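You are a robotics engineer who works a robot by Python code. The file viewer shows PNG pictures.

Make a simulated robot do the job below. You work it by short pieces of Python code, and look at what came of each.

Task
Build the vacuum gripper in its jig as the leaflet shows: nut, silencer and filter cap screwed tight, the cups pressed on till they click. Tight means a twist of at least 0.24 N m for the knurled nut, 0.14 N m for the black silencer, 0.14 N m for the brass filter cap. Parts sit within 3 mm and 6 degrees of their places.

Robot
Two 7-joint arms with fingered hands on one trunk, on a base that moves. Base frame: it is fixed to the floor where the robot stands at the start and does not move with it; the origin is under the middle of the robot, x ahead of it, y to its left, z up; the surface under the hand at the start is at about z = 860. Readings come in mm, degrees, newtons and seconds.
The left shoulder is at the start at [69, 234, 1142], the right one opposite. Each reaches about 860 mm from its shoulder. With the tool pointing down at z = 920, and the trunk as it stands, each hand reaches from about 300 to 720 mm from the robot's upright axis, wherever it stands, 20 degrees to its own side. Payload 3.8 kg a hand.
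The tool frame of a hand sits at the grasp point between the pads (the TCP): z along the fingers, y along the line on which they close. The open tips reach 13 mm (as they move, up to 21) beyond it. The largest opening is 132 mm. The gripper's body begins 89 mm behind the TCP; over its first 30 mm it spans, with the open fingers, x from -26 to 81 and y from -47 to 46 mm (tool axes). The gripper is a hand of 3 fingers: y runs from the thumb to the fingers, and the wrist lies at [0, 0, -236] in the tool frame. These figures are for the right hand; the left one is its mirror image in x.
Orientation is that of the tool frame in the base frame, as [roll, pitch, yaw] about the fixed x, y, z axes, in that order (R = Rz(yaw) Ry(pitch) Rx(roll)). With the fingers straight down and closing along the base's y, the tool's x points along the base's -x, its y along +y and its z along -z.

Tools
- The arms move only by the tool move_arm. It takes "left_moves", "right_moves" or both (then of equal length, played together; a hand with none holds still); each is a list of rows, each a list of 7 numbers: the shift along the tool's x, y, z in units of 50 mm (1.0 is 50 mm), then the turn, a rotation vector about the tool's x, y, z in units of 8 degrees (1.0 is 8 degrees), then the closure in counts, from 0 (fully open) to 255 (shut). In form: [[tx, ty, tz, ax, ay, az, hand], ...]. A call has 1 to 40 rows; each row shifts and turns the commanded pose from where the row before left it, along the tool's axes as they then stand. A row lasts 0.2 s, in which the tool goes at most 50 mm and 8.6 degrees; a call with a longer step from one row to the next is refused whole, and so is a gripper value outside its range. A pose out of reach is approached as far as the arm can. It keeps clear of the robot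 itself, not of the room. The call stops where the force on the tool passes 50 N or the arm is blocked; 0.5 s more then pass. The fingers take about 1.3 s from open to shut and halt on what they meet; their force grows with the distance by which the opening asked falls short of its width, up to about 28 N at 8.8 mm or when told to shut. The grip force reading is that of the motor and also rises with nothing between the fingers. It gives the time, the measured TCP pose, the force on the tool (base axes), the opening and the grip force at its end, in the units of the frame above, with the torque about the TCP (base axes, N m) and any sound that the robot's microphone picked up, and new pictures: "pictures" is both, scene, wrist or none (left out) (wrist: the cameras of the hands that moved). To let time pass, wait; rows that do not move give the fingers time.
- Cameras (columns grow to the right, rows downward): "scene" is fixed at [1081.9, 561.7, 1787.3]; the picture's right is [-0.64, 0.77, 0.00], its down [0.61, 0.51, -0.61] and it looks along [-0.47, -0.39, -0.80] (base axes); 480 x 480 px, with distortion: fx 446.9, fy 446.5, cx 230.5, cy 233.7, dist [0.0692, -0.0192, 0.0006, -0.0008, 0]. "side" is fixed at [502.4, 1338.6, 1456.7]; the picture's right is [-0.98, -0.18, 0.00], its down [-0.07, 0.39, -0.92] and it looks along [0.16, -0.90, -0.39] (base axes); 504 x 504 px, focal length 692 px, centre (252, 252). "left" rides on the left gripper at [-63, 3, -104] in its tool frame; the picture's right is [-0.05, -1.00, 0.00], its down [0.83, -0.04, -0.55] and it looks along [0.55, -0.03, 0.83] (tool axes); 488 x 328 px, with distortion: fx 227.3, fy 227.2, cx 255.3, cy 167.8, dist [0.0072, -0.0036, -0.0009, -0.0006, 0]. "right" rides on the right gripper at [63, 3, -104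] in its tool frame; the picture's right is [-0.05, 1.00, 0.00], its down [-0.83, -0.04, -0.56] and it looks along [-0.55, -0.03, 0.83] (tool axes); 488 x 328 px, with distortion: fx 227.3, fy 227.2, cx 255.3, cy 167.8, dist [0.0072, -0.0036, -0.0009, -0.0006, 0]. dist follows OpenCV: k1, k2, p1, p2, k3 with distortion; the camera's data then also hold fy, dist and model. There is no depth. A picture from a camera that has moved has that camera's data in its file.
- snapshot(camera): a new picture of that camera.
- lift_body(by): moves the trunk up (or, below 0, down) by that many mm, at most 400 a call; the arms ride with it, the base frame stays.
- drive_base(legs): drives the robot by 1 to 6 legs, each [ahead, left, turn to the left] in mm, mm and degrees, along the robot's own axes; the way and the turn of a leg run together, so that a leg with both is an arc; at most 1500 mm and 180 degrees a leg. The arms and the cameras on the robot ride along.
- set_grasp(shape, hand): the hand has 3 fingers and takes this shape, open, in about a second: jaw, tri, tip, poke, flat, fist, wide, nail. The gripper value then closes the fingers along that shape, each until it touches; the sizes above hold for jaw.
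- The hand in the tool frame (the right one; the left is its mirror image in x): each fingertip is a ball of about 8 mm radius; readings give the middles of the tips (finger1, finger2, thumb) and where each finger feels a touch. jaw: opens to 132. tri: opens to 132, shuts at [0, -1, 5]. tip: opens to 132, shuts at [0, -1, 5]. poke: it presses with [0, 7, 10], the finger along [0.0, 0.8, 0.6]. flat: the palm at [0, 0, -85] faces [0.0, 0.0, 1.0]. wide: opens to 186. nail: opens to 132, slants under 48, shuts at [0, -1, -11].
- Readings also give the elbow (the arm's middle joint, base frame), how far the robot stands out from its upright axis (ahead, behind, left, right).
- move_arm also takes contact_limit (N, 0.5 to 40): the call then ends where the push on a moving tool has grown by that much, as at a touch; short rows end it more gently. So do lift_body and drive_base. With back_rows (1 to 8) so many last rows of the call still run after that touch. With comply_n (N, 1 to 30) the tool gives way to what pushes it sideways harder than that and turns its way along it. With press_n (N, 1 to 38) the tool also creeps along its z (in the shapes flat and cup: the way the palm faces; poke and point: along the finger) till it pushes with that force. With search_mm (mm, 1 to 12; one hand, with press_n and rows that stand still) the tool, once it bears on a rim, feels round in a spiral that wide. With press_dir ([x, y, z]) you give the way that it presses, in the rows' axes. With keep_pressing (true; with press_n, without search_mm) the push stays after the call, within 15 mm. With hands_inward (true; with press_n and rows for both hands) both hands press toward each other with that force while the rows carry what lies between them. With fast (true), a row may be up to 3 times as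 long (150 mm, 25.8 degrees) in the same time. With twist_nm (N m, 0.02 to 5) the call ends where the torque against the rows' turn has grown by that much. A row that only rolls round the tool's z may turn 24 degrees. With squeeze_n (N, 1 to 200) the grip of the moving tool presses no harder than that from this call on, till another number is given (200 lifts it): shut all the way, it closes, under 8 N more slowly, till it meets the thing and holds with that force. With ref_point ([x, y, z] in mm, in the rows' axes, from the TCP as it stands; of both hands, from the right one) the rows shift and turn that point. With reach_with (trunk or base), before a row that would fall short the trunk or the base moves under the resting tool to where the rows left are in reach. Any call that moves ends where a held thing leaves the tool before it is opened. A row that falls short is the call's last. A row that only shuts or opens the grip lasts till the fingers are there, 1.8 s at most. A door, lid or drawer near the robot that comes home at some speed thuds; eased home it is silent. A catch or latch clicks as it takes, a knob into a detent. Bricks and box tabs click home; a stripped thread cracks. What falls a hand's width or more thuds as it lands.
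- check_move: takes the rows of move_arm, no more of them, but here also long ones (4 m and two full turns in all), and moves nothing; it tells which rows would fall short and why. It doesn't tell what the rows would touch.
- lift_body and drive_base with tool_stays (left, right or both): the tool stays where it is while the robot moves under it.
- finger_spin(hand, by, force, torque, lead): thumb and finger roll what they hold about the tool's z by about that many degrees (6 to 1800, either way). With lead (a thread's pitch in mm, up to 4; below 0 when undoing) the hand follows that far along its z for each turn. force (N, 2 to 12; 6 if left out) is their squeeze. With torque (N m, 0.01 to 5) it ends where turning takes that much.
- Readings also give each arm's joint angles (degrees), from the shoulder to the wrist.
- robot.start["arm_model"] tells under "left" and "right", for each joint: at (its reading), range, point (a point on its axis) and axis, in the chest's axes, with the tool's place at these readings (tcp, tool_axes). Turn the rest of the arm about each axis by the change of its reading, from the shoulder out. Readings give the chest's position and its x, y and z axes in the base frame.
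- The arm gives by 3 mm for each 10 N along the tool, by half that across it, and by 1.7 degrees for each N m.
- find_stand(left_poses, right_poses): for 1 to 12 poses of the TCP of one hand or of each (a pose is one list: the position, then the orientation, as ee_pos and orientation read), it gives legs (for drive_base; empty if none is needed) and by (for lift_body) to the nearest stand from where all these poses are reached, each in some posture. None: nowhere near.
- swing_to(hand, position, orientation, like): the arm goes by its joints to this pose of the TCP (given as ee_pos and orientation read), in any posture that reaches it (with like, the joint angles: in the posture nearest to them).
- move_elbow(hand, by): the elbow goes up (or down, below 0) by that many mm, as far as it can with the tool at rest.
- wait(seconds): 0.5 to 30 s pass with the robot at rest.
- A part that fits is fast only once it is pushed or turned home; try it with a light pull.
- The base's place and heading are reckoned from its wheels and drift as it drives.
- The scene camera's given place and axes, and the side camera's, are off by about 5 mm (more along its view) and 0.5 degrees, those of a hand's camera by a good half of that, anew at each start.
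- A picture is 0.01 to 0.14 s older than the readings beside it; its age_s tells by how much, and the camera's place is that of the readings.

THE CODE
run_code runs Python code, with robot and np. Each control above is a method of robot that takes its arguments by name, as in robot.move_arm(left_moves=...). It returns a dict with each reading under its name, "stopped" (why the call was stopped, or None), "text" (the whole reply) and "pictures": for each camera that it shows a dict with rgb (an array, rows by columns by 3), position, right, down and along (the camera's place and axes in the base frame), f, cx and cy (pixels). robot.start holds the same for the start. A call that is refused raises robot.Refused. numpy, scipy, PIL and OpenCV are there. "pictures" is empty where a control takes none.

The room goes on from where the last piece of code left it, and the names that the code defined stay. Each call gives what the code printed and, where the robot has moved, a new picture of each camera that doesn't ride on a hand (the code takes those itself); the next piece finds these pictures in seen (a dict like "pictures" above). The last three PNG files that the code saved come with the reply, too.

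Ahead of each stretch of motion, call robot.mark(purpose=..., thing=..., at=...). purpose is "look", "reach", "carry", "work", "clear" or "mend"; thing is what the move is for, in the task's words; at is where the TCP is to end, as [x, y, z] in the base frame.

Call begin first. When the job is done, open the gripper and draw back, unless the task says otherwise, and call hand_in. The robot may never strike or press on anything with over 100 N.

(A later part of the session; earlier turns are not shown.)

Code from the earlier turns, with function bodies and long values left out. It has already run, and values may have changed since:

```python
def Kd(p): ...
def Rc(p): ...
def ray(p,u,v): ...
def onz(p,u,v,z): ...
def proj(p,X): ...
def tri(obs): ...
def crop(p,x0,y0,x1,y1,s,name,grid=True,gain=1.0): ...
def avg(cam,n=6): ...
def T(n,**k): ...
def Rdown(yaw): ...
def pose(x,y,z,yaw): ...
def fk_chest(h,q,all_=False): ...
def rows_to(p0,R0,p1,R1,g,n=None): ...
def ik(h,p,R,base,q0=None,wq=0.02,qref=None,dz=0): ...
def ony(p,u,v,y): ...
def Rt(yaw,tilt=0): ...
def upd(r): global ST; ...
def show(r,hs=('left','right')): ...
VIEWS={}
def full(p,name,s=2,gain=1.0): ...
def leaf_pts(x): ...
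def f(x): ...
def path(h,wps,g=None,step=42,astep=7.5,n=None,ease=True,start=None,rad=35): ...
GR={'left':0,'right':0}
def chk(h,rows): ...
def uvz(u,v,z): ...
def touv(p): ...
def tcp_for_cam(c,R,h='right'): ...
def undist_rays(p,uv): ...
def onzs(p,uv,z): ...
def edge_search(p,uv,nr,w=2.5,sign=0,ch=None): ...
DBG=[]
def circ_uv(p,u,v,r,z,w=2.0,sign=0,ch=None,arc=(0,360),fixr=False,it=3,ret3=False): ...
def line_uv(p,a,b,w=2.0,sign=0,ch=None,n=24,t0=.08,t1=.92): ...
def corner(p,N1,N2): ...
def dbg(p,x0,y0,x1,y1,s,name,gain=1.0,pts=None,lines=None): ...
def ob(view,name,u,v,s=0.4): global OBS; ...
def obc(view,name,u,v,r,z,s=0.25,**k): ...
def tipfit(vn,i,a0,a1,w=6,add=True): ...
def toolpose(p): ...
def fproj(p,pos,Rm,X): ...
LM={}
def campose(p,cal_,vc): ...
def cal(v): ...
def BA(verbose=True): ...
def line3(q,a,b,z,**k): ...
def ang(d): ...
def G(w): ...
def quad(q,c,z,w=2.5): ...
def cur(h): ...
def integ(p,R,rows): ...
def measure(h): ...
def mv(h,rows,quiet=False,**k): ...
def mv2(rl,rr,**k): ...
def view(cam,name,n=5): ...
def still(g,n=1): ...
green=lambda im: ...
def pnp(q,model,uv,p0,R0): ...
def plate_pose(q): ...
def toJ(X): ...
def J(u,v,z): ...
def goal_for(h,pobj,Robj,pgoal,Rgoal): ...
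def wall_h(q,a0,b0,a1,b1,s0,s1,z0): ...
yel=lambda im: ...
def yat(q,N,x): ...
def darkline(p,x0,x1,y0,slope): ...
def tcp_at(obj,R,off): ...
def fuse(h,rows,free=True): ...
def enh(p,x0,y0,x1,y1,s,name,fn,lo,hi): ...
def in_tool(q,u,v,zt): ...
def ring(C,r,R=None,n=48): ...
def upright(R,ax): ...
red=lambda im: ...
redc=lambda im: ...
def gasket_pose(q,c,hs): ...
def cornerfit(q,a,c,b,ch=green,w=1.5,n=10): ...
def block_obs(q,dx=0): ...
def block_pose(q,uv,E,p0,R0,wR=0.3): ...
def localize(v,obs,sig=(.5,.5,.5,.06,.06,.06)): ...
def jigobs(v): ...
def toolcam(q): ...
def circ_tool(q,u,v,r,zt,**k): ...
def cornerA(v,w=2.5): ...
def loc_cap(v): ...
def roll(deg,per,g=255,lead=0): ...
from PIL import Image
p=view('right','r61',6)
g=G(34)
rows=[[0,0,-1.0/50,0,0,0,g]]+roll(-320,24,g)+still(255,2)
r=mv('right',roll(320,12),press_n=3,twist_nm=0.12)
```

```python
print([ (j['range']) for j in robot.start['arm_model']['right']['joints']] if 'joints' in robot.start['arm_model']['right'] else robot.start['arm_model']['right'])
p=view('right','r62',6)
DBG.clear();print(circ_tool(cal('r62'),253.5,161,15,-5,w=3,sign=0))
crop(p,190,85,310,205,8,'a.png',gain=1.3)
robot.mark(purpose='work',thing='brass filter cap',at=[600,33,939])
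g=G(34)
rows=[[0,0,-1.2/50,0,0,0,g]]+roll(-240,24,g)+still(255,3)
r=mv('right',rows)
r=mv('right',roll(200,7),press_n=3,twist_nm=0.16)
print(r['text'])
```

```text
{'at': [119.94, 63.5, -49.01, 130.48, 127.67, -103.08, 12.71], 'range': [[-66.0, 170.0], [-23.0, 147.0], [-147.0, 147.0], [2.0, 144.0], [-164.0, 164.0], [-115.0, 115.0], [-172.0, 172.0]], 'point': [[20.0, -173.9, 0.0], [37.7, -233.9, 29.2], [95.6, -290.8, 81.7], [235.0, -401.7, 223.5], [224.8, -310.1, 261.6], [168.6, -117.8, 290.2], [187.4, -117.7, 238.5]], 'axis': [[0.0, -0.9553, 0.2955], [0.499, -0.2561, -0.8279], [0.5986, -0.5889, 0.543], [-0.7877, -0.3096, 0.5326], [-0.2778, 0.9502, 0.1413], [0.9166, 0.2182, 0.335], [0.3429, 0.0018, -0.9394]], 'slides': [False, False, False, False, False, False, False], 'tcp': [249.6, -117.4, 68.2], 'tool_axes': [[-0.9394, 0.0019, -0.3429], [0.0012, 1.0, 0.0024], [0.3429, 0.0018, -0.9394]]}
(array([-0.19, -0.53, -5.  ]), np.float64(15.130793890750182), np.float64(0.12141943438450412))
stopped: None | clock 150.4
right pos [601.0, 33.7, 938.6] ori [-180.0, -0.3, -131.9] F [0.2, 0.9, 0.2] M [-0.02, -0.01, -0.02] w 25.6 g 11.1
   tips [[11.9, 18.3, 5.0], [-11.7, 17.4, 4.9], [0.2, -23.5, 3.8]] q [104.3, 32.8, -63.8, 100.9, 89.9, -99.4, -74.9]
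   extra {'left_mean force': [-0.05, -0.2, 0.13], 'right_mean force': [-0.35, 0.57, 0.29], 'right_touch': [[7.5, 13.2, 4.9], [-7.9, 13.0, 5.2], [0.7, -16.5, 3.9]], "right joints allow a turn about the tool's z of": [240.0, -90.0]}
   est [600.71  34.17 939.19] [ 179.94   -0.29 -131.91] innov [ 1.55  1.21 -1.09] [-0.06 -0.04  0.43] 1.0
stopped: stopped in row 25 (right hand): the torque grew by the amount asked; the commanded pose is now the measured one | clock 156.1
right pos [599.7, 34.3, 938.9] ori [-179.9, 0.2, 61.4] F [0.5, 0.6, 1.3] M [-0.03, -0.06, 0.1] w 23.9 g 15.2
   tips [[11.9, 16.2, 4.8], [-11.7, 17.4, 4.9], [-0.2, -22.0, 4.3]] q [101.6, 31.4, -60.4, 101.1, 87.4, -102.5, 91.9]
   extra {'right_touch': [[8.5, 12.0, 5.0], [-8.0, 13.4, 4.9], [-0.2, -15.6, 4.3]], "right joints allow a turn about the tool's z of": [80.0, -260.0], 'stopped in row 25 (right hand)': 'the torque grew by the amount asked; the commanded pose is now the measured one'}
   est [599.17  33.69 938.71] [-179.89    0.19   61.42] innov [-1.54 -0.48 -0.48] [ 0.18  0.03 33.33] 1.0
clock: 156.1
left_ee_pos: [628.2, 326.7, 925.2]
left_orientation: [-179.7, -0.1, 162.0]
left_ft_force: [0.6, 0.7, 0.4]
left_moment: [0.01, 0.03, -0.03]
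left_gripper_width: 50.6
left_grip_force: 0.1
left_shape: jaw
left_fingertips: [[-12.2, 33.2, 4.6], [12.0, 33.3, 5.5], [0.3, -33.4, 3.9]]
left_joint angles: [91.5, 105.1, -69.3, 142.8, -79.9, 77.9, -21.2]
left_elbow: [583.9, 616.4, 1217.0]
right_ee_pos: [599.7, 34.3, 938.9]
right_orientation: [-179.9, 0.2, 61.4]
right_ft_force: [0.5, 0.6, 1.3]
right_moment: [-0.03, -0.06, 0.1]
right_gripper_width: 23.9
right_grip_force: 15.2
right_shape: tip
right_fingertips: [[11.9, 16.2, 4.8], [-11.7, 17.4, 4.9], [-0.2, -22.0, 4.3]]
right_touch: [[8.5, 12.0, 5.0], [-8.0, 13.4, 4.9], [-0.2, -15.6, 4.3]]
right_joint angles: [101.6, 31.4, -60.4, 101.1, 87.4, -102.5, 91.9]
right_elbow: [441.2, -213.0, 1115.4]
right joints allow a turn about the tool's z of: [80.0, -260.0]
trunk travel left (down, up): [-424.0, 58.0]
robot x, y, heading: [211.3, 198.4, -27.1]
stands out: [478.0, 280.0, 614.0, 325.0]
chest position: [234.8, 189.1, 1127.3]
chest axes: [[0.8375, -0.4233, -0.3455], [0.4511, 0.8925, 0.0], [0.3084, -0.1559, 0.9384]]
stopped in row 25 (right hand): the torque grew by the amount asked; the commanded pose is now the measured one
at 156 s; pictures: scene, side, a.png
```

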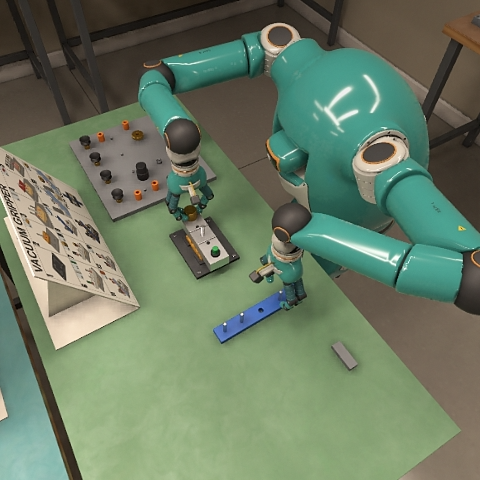

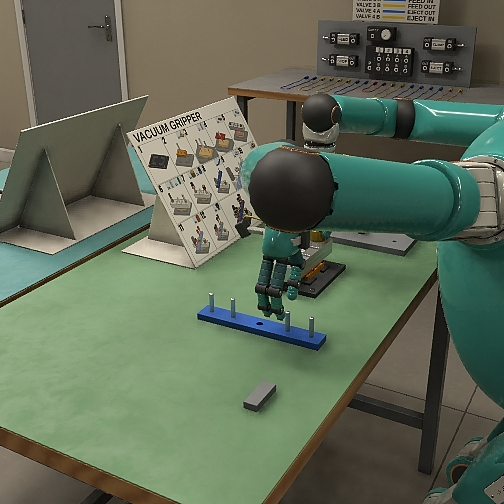

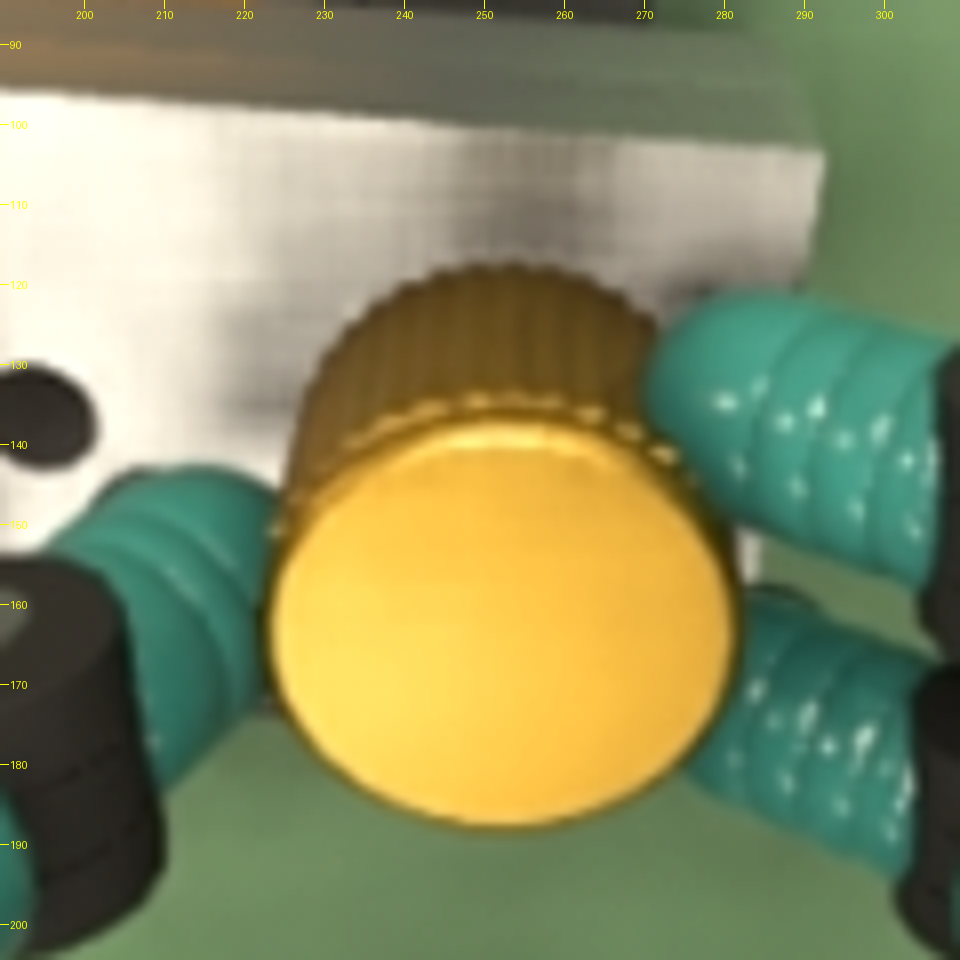

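```python
r=mv('right',roll(5,2.5)+still(255,2),twist_nm=0.14)
print([l for l in r['text'].split('\n') if 'sound' in l or 'heard' in l])
```

```text
stopped: None | clock 157.3
right pos [599.3, 34.5, 938.8] ori [180.0, 0.1, 56.8] F [-2.0, 1.8, 1.7] M [-0.02, 0.01, 0.17] w 23.8 g 15.1
   tips [[11.9, 16.2, 4.8], [-11.7, 17.4, 4.9], [-0.2, -22.0, 4.3]] q [103.7, 32.7, -63.6, 101.2, 89.4, -99.3, 96.6]
   extra {'left_mean force': [-0.13, -0.37, 0.05], 'right_mean force': [-1.47, 0.97, 0.63], 'right_touch': [[8.4, 12.1, 5.0], [-7.7, 13.7, 5.4], [-0.2, -16.2, 3.7]], "right joints allow a turn about the tool's z of": [70.0, -260.0]}
   est [599.22  33.88 938.43] [-179.96    0.14   56.62] innov [ 0.09  0.35 -0.51] [ 0.04 -0.14  0.37] 0.55
[]
at 157 s; pictures: scene, side
```

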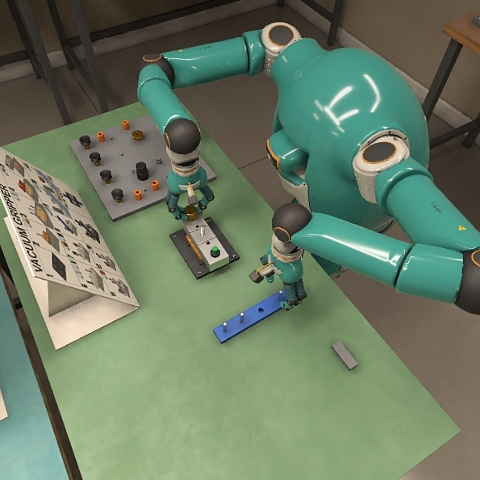

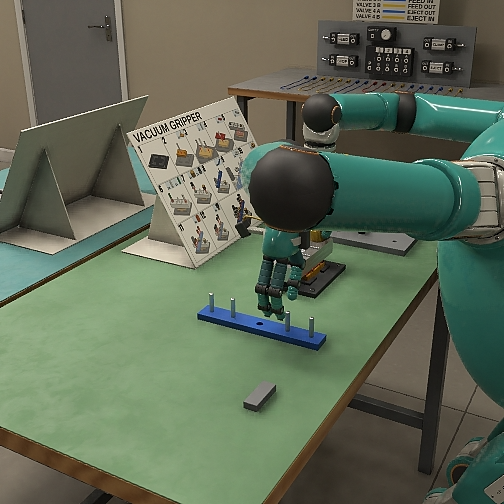

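```python
r=mv('right',roll(4,2)+still(255,2),twist_nm=0.1)
print([l for l in r['text'].split('\n') if 'sound' in l or 'heard' in l])
p=view('right','r63',6); full(p,'a.png',2)
```

```text
stopped: None | clock 158.2
right pos [600.9, 33.8, 938.6] ori [-180.0, 0.1, 52.6] F [-0.2, 1.3, -0.3] M [0.0, -0.03, 0.23] w 23.8 g 15.2
   tips [[11.9, 16.2, 4.8], [-11.7, 17.4, 4.9], [-0.2, -22.0, 4.3]] q [103.7, 32.6, -63.5, 101.4, 89.3, -99.4, 100.9]
   extra {'left_mean force': [0.34, -0.14, 0.06], 'right_mean force': [-0.29, 1.2, -0.12], 'right_touch': [[8.3, 12.0, 4.6], [-9.0, 12.9, 4.9], [0.5, -16.1, 4.0]], "right joints allow a turn about the tool's z of": [70.0, -270.0]}
   est [599.31  33.46 938.54] [179.99   0.14  52.62] innov [ 0.16 -0.77  0.2 ] [-0.04 -0.06 -0.  ] 0.55
[]
at 158 s; pictures: scene, side, a.png
```

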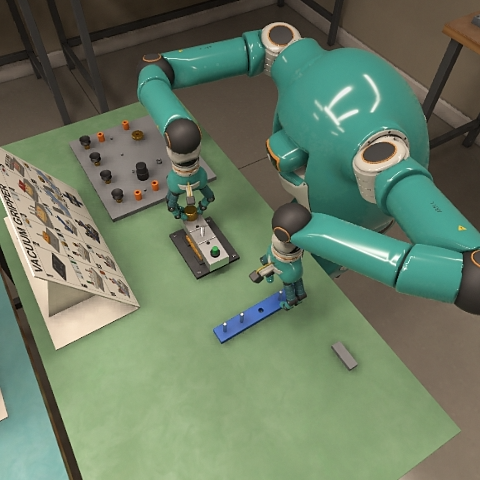

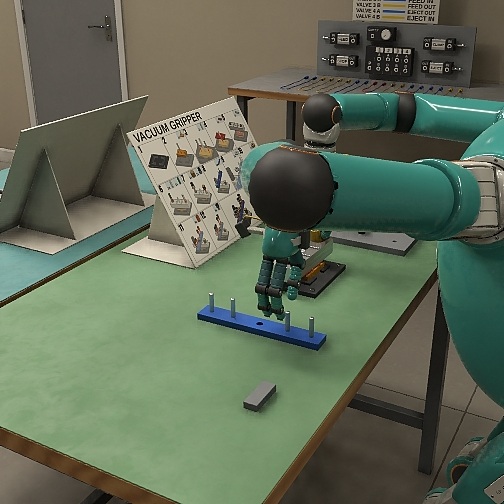

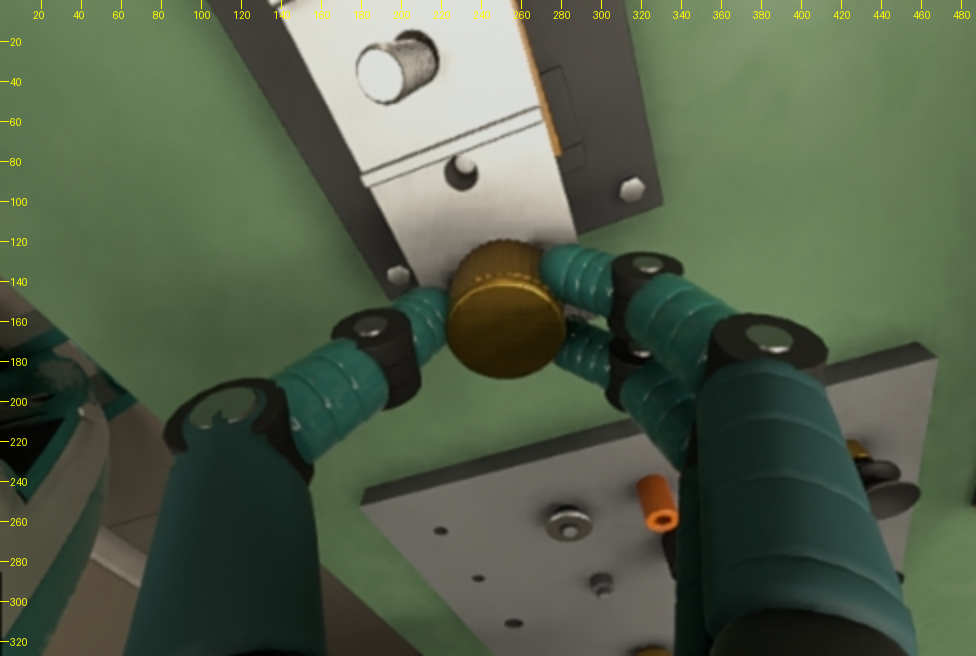

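```python
c=[]
for v in VIEWS:
    p=VIEWS[v]
    if p.get('cam')!='right': continue
    try:
        q=cal(v);X=LM['sil']-[0,0,20];u=proj(q,X)[0];d=X-q['position']
        if d@q['along']>0 and 20<u[0]<470 and 20<u[1]<310: c.append((v,u.round(),np.linalg.norm(d).round(),np.degrees(np.arccos(-d[2]/np.linalg.norm(d))).round()))
    except Exception as e: pass
for x in c: print(x)
```

```text
('r1', array([216., 196.]), np.float64(419.0), np.float64(42.0))
('r2', array([ 71., 129.]), np.float64(253.0), np.float64(44.0))
('R0', array([225., 225.]), np.float64(469.0), np.float64(48.0))
('r6', array([ 71., 129.]), np.float64(252.0), np.float64(44.0))
('r7', array([ 71., 129.]), np.float64(252.0), np.float64(44.0))
('r9', array([ 72., 129.]), np.float64(252.0), np.float64(44.0))
('r22', array([112., 269.]), np.float64(286.0), np.float64(60.0))
('r37', array([102., 299.]), np.float64(272.0), np.float64(65.0))
('r38', array([104., 300.]), np.float64(272.0), np.float64(65.0))
('r40', array([240.,  96.]), np.float64(241.0), np.float64(43.0))
('r43', array([ 76., 235.]), np.float64(230.0), np.float64(56.0))
('r44', array([ 66., 250.]), np.float64(226.0), np.float64(59.0))
('r49', array([269., 227.]), np.float64(194.0), np.float64(49.0))
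('r50', array([273., 257.]), np.float64(180.0), np.float64(55.0))
('r51', array([272., 258.]), np.float64(179.0), np.float64(55.0))
('r63', array([349., 287.]), np.float64(322.0), np.float64(63.0))
at 158 s; pictures: none, as the robot has not moved
```

```python
ims=[]
for v,(u,w) in (('r40',(240,96)),('r49',(269,227)),('r50',(273,257))):
    q=cal(v);DBG.clear();S=LM['sil']
    L=[proj(q,ring(np.array([S[0],S[1],z]),r,None) if False else np.array([[S[0]+r*np.cos(a),S[1]+r*np.sin(a),z] for a in np.linspace(0,2*np.pi,40)])) for z,r in ((920,13.2),(876.3,15.5))]
    dbg(q,u-36,w-40,u+36,w+40,7,'t.png',2.2,lines=L);ims.append(Image.open('t.png').copy())
W=Image.new('RGB',(sum(i.width for i in ims),ims[0].height));x=0
for i in ims: W.paste(i,(x,0));x+=i.width
W.save('a.png')
import os;os.remove('t.png')
```

```text
at 158 s; pictures: a.png
```

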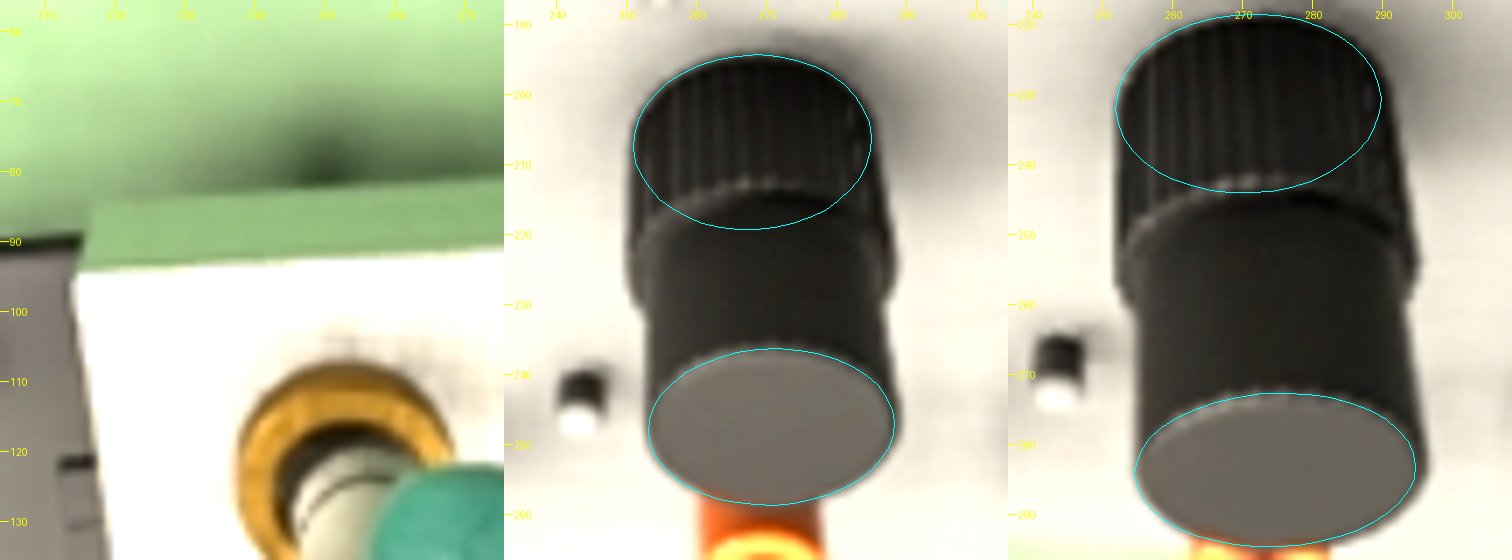

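```python
robot.mark(purpose='clear',thing='brass filter cap',at=[599.3,33.5,972])
p0,R0=cur('right');S=LM['sil']
rows=[[0,0,0,0,0,0,G(40)]]
GR['right']=G(40)
rw=path('right',[(p0+[0,0,42],R0),([S[0],S[1]+25,985],Rdown(120)),([S[0],S[1],960],Rdown(125)),([S[0],S[1],938],Rdown(125))],g=G(44),rad=25)
chk('right',rows+rw)
r=mv('right',rows,quiet=True)
robot.mark(purpose='reach',thing='black silencer',at=[S[0],S[1],895])
r=mv('right',rw)
p=view('right','r64',6);q=cal('r64');DBG.clear()
u=proj(q,S)[0];c=circ_uv(q,u[0],u[1],13.3,920,w=4,ret3=True);print(c)
dbg(q,0,0,488,328,2,'a.png',1.3,pts=[proj(q,LM[k])[0] for k in ('sil','sp1','sp2','cup1','cup2','cup3','cup4','sp3','sp4','nut','washer')])
```

```text
14 rows: every row is in reach
right fingertips at the last pose, as now bent (base frame): [[563.0, -172.0, 933.0], [577.0, -191.0, 933.0], [538.0, -204.0, 934.0]]
stopped: None | clock 162.5
right pos [555.1, -192.9, 939.9] ori [-180.0, -0.3, 124.5] F [0.2, -0.4, 0.3] M [-0.02, 0.01, -0.03] w 44.6 g 0.0
   tips [[12.6, 29.8, 4.6], [-11.8, 29.8, 4.8], [1.0, -31.0, 4.5]] q [91.8, 65.2, -57.4, 106.4, 92.2, -97.5, 0.4]
   extra {"right joints allow a turn about the tool's z of": [170.0, -170.0]}
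   est [ 555.49 -192.83  939.14] [179.99  -0.23 124.64] innov [-1.08 -0.98  1.19] [ 0.21  0.14 -0.25] 0.9
(array([ 555.36, -191.62,  920.  ]), np.float64(13.812070644039041), np.float64(0.11356221667160012))
at 162 s; pictures: scene, side, a.png
```

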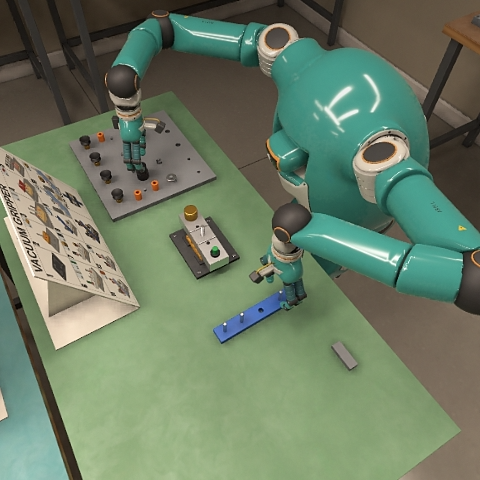

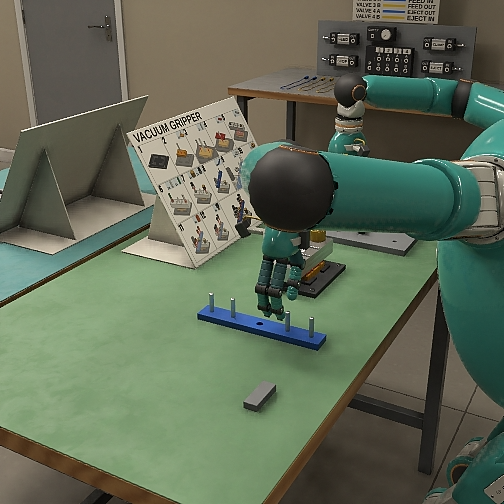

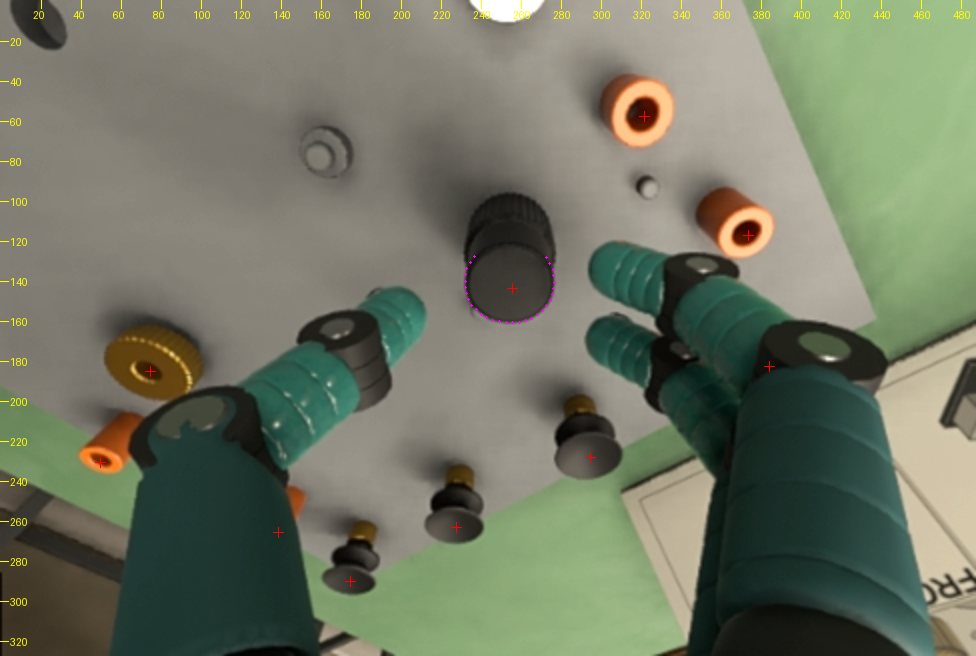

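```python
T=np.array([555.4,-191.7,895.8])
robot.mark(purpose='reach',thing='black silencer',at=list(T))
r=mv('right',path('right',[(T,Rdown(125))],step=16))
r=mv('right',still(255,3),squeeze_n=15)
p=view('right','r65',6);q=cal('r65');DBG.clear()
u=proj(q,[555.4,-191.6,920])[0];c=circ_tool(q,u[0],u[1],13.6,-24,w=4);print(c)
dbg(q,150,80,360,280,4,'a.png',1.8)
```

```text
stopped: None | clock 163.8
right pos [555.0, -190.7, 895.8] ori [180.0, 0.2, 125.1] F [-0.3, 0.1, 0.3] M [0.01, 0.0, 0.01] w 44.6 g 0.0
   tips [[12.6, 29.8, 4.6], [-11.8, 29.8, 4.8], [1.0, -31.0, 4.5]] q [87.5, 64.0, -59.2, 107.8, 87.4, -93.6, 0.7]
   extra {"right joints allow a turn about the tool's z of": [170.0, -170.0]}
   est [ 555.4  -190.43  895.38] [179.96   0.22 125.11] innov [ 0.    1.41 -0.46] [-0.18 -0.18  0.12] 0.9
stopped: None | clock 165.5
right pos [555.0, -191.0, 895.8] ori [180.0, 0.1, 124.8] F [-0.3, -0.4, 0.0] M [-0.01, -0.02, 0.0] w 22.3 g 10.2
   tips [[11.6, 17.3, 4.7], [-12.1, 19.7, 5.2], [0.4, -21.8, 4.2]] q [87.4, 64.0, -59.2, 107.6, 87.5, -93.7, 0.7]
   extra {'left_mean force': [0.09, -0.14, 0.08], 'right_mean force': [0.19, -0.01, 0.01], 'right_touch': [[8.0, 12.2, 5.2], [-8.1, 14.9, 4.7], [0.7, -14.6, 4.0]], "right joints allow a turn about the tool's z of": [170.0, -170.0]}
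   est [ 555.28 -190.57  895.31] [179.96   0.16 125.01] innov [-0.35 -0.4  -0.21] [ 0.14  0.1  -0.28] 0.35
(array([ -2.82,   0.13, -24.  ]), np.float64(13.724847735989183), np.float64(0.2054702222576692))
at 165 s; pictures: scene, side, a.png
```

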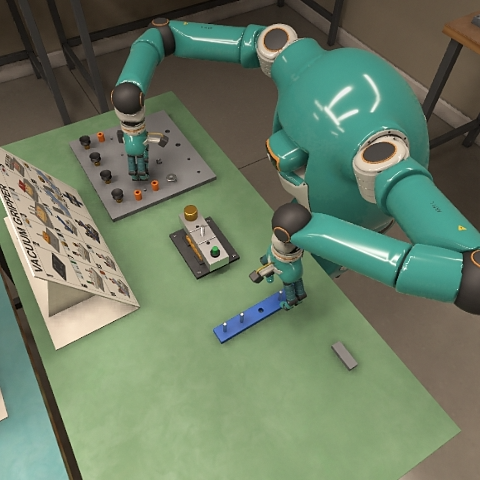

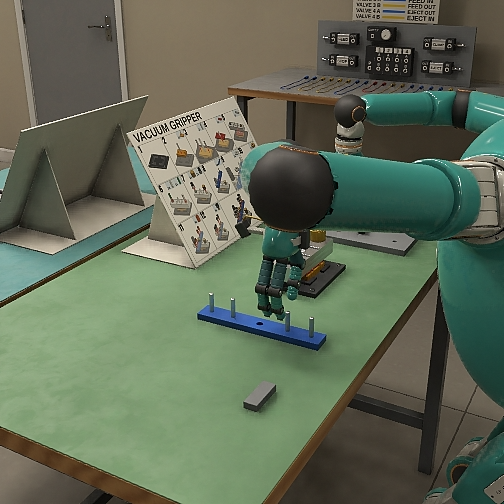

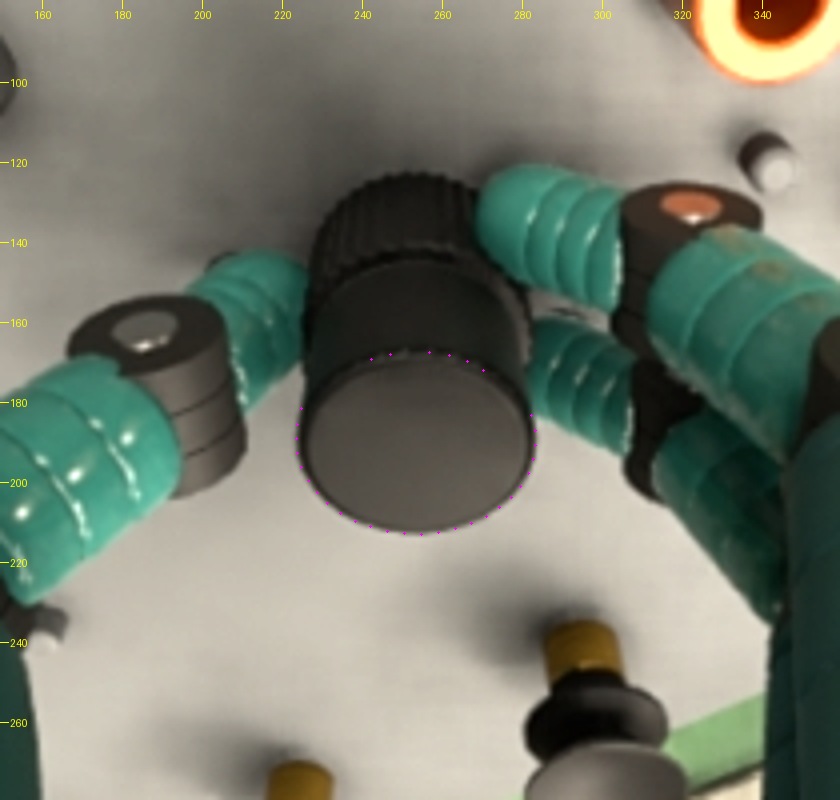

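```python
p0,R0=cur('right');Rg=Rdown(205)
off=np.array([-2.3,0.1,0])
PLx=np.array([641.4,153.5,0])
T=PLx-Rg.apply(off);T[2]=963
robot.mark(purpose='carry',thing='black silencer',at=[T[0],T[1],945])
rw=path('right',[(p0+[0,0,35],R0),([p0[0]+15,p0[1]+70,995],Rdown(140)),([T[0],T[1],995],Rdown(205)),(T,Rg)],rad=25)
if chk('right',rw):
    r=mv('right',rw)
    p=view('right','r66',6);q=cal('r66');DBG.clear()
    c=circ_tool(q,253.5,190,13.6,-24,w=4);print(c)
    dbg(q,0,0,488,328,2,'a.png',1.3,pts=[proj(q,LM[k])[0] for k in ('bA','bB','bC','bD','jA','jB','jC','jD','Pst','PL')])
    dbg(q,190,70,330,230,6,'b.png',1.6,lines=[proj(q,np.array([[641.4+10.9*np.cos(a),153.5+10.9*np.sin(a),924.8] for a in np.linspace(0,2*np.pi,40)]))])
```

```text
14 rows: every row is in reach
right fingertips at the last pose, as now bent (base frame): [[623.0, 163.0, 957.0], [643.0, 176.0, 957.0], [650.0, 133.0, 958.0]]
stopped: None | clock 168.8
right pos [642.3, 152.9, 960.1] ori [180.0, 0.1, -155.4] F [0.0, -0.9, 0.2] M [0.03, -0.02, -0.02] w 22.8 g 10.6
   tips [[11.3, 16.1, 5.4], [-12.1, 19.7, 5.2], [0.4, -21.8, 4.2]] q [115.9, 13.7, -68.0, 80.1, 92.8, -96.1, -50.2]
   extra {'right_touch': [[7.7, 12.3, 5.6], [-8.1, 15.5, 5.1], [0.3, -15.4, 3.8]], "right joints allow a turn about the tool's z of": [220.0, -120.0]}
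   est [641.53 153.05 960.76] [ 179.97    0.01 -155.37] innov [ 2.18  0.62 -2.24] [ 0.04  0.   -0.37] 1.0
(array([ -2.89,   0.11, -24.  ]), np.float64(13.923044327035658), np.float64(0.12257705986627414))
at 169 s; pictures: scene, side, a.png, b.png
```

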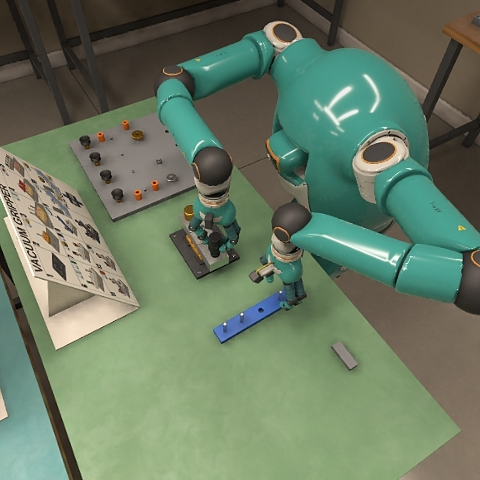

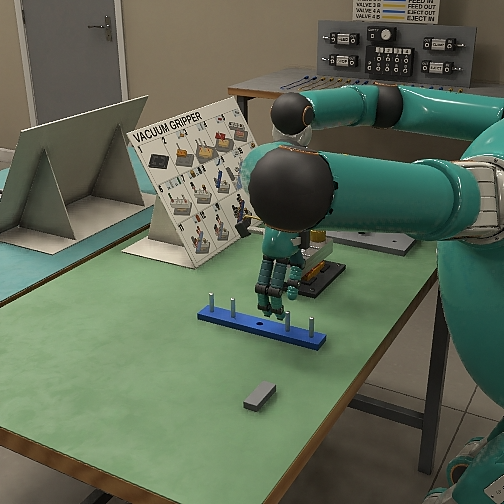

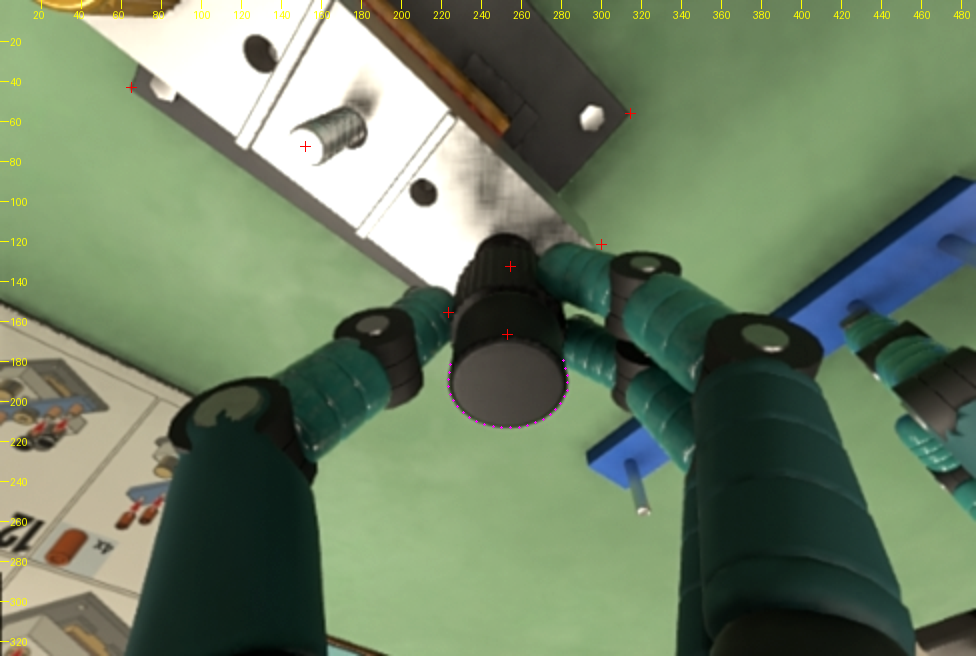

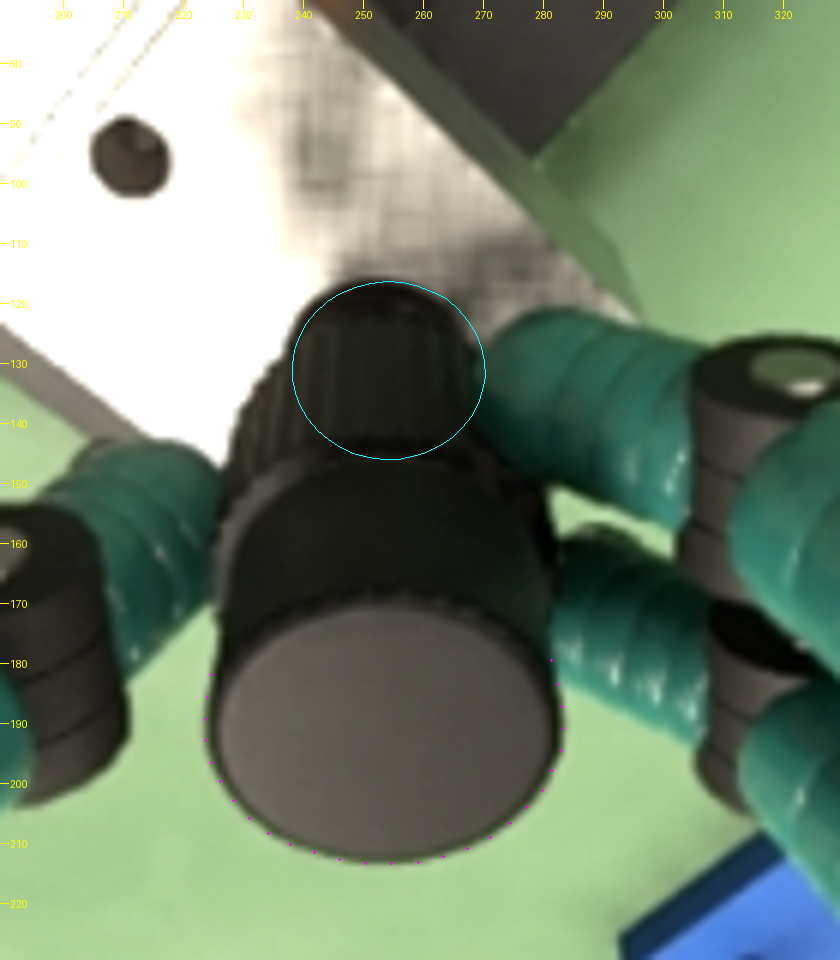

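```python
def hring(x,y,z,r,n=60): return np.array([[x+r*np.cos(a),y+r*np.sin(a),z] for a in np.linspace(0,2*np.pi,n)])
def tring(q,x,y,z,r,n=60):
    T_,R=q['tp'];return T_+R.apply(hring(x,y,z,r,n))
q=cal('r66');DBG.clear()
u=proj(q,[641.4,153.5,917.6])[0]
c=circ_uv(q,u[0],u[1],10.9,917.6,w=2.5,arc=(150,275),fixr=True,ret3=True);print(c)
u=proj(q,LM['Pst'])[0]
print('stud',circ_uv(q,u[0]+1,u[1],4.6,951.7,w=2.5,ret3=True))
C=c[0]
dbg(q,220,100,290,170,14,'b.png',2.0,lines=[proj(q,hring(C[0],C[1],917.6,10.9)),proj(q,hring(C[0],C[1],924.8,10.9)),proj(q,tring(q,-2.7,0.1,19.5,15.7))])
T_,R=q['tp'];print('sil axis',T_+R.apply([-2.7,0.1,19.5]))
```

```text
(array([644.13, 152.91, 917.6 ]), np.float64(10.900168785006665), np.float64(0.10103348904486542))
stud (array([620.1 ,  92.59, 951.7 ]), np.float64(4.162336148016468), np.float64(0.11797683907810957))
sil axis [643.94 154.28 941.26]
at 169 s; pictures: b.png
```

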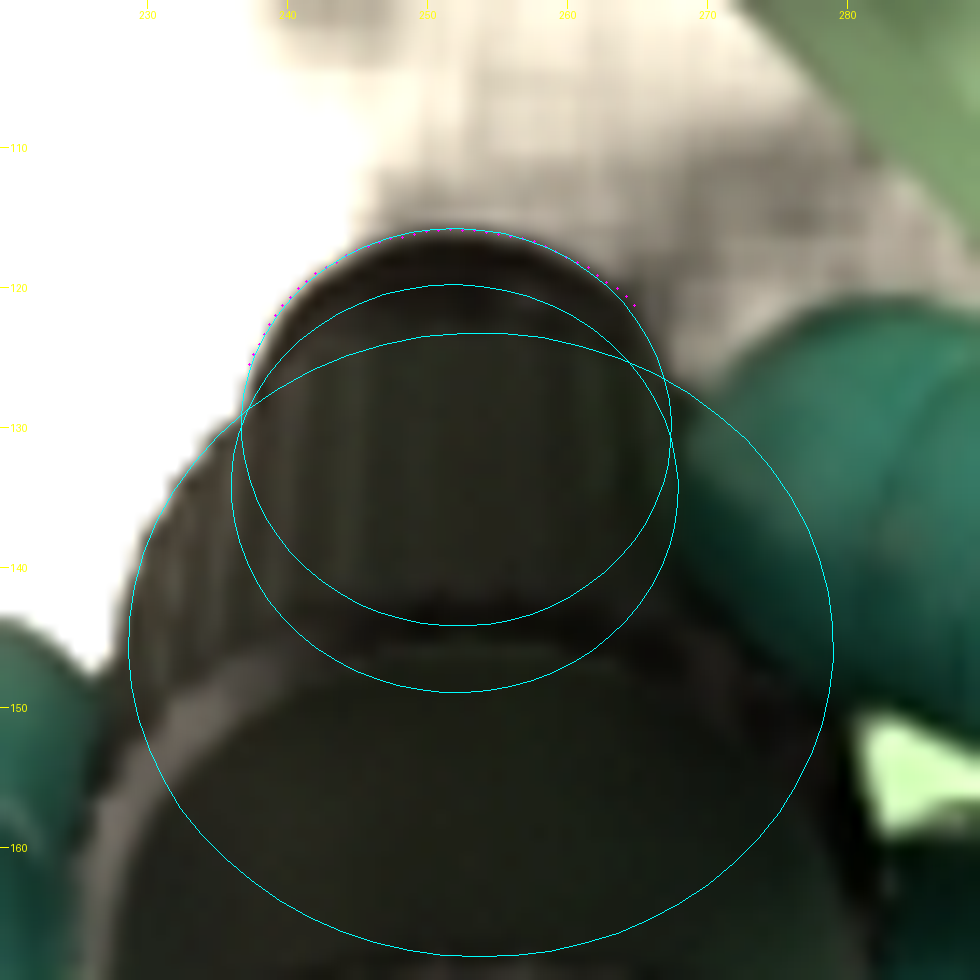

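```python
q=cal('r66');DBG.clear()
blk=[LM[k]*[1,1,0]+[0,0,917.6] for k in ('bA','bC','bD','bB','bA')]
Ls=[proj(q,np.linspace(blk[i],blk[i+1],20)) for i in range(4)]
jg=[LM[k] for k in ('jA','jB','jC','jD','jA')]
Ls+=[proj(q,np.linspace(jg[i],jg[i+1],20)) for i in range(4)]
dbg(q,30,0,330,170,5,'a.png',0.9,lines=Ls)
```

```text
at 169 s; pictures: a.png
```

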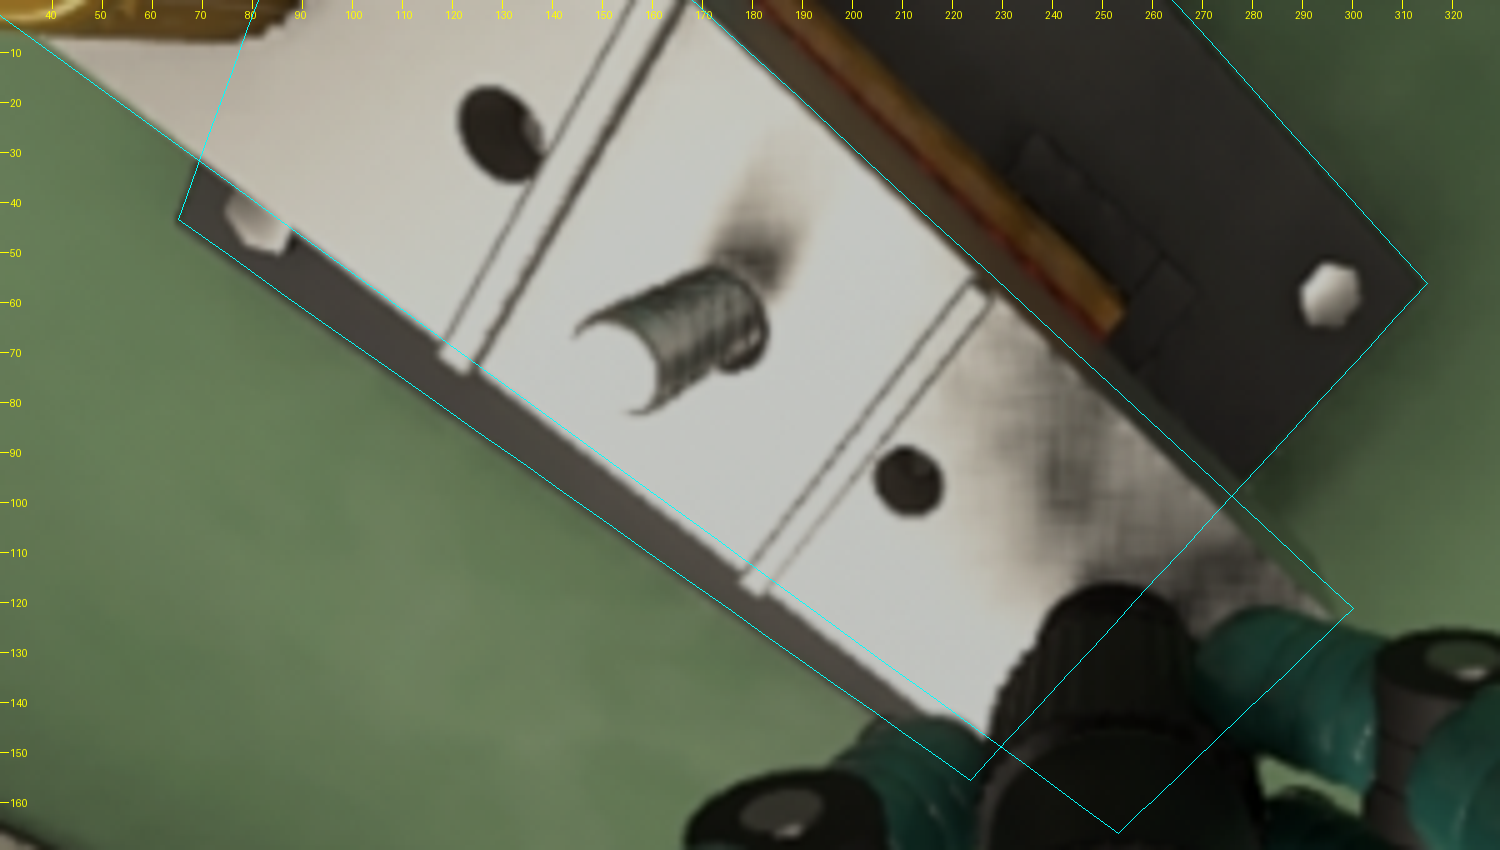

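```python
p0,R0=cur('right');PLn=np.array([644.0,152.95,0]);offs=np.array([-2.7,0.1,0])
Rg=Rdown(204.6);T=PLn-Rg.apply(offs)
robot.mark(purpose='carry',thing='black silencer',at=[T[0],T[1],942])
rows=path('right',[([T[0],T[1],958.5],Rg)],n=1)+[[0,0,3.5/50,0,0,0,255]]*3
r=mv('right',rows,contact_limit=3)
p=view('right','r67',6);q=cal('r67');DBG.clear()
print(circ_tool(q,253.5,190,13.6,-24,w=4))
u=proj(q,LM['Pst'])[0]
print('stud',circ_uv(q,u[0],u[1],4.6,951.7,w=2.5,ret3=True))
blk=[LM[k] for k in ('jA','jB','jC','jD','jA')]
dbg(q,100,0,340,220,4,'a.png',1.2,lines=[proj(q,np.linspace(blk[i],blk[i+1],20)) for i in range(4)]+[proj(q,hring(644.1,152.9,917.6,10.9))])
```

```text
stopped: None | clock 170.0
right pos [641.7, 151.3, 949.1] ori [179.9, 0.0, -155.5] F [0.2, 0.7, 0.3] M [0.04, -0.01, -0.01] w 22.8 g 10.7
   tips [[11.3, 16.1, 5.4], [-12.1, 19.7, 5.2], [0.4, -21.8, 4.2]] q [115.6, 14.1, -69.8, 80.7, 92.9, -94.3, -50.1]
   extra {'right_touch': [[8.2, 12.3, 5.6], [-8.2, 14.9, 5.1], [0.4, -14.9, 3.5]], "right joints allow a turn about the tool's z of": [220.0, -120.0]}
   est [641.59 151.75 948.33] [ 179.94    0.01 -155.44] innov [-0.    0.03  0.61] [ 0.11  0.03 -0.08] 0.55
(array([ -2.92,   0.1 , -24.  ]), np.float64(13.910117689203693), np.float64(0.11842096771155405))
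stud (array([619.63,  93.19, 951.7 ]), np.float64(3.91993464402556), np.float64(0.09146165208818786))
at 170 s; pictures: scene, side, a.png
```

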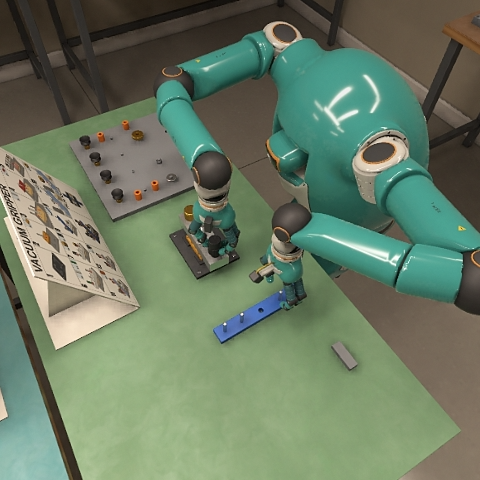

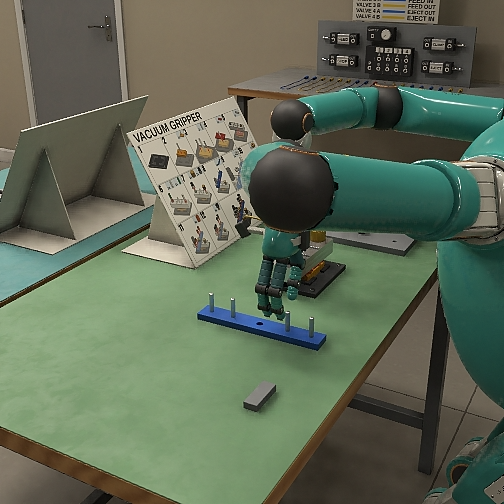

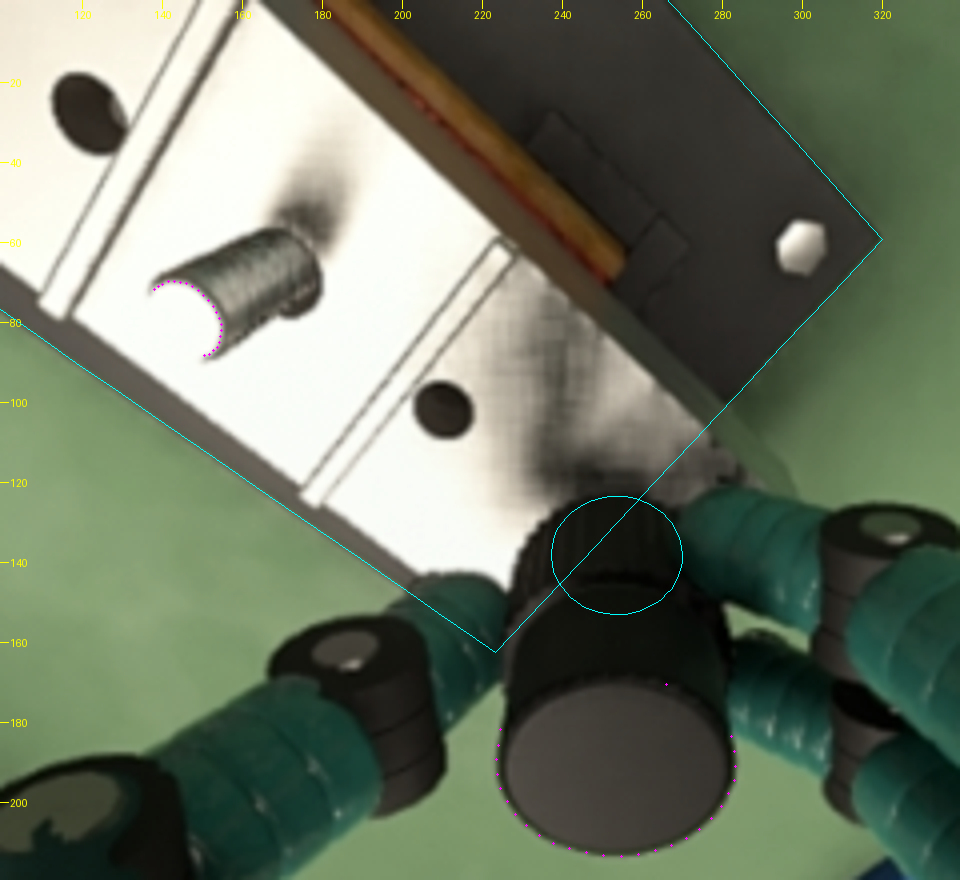

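```python
a=circ_uv(cal('r66'),211,95.5,4.5,917.6,w=2.5,ret3=True)[0];b=circ_uv(cal('r67'),210,102,4.5,917.6,w=2.5,ret3=True)[0];print(a,b,b-a)
d=(b-a);p0,R0=cur('right')
T=PLn+d-Rg.apply(offs);print(T[:2]-p0[:2])
rows=path('right',[([T[0],T[1],946.3],Rg)],n=1)+[[0,0,1.5/50,0,0,0,255]]*4
r=mv('right',rows,contact_limit=2.5)
```

```text
[631.53 119.4  917.6 ] [631.1  119.52 917.6 ] [-0.44  0.12  0.  ]
[-0.44  0.1 ]
stopped: stopped in row 5 (right hand): the force on the tool changed by as much as was asked; the commanded pose now lies on the row's line, as far along as the tool got | clock 171.8
right pos [639.8, 151.8, 942.2] ori [179.9, -0.3, -155.2] F [0.3, 1.1, 0.0] M [0.05, 0.01, 0.03] w 23.5 g 12.6
   tips [[11.3, 16.1, 5.4], [-12.1, 19.7, 5.2], [-0.2, -21.2, 3.9]] q [115.0, 13.8, -70.2, 80.7, 92.5, -94.0, -50.3]
   extra {'right_touch': [[7.5, 11.7, 4.9], [-8.1, 15.1, 5.0], [-0.4, -14.7, 3.7]], "right joints allow a turn about the tool's z of": [220.0, -120.0], 'stopped in row 5 (right hand)': "the force on the tool changed by as much as was asked; the commanded pose now lies on the row's line, as far along as the tool got"}
   est [640.26 152.59 942.39] [ 179.9    -0.29 -155.16] innov [-0.89  0.74  2.09] [-0.03  0.31  0.24] 1.0
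at 172 s; pictures: scene, side
```

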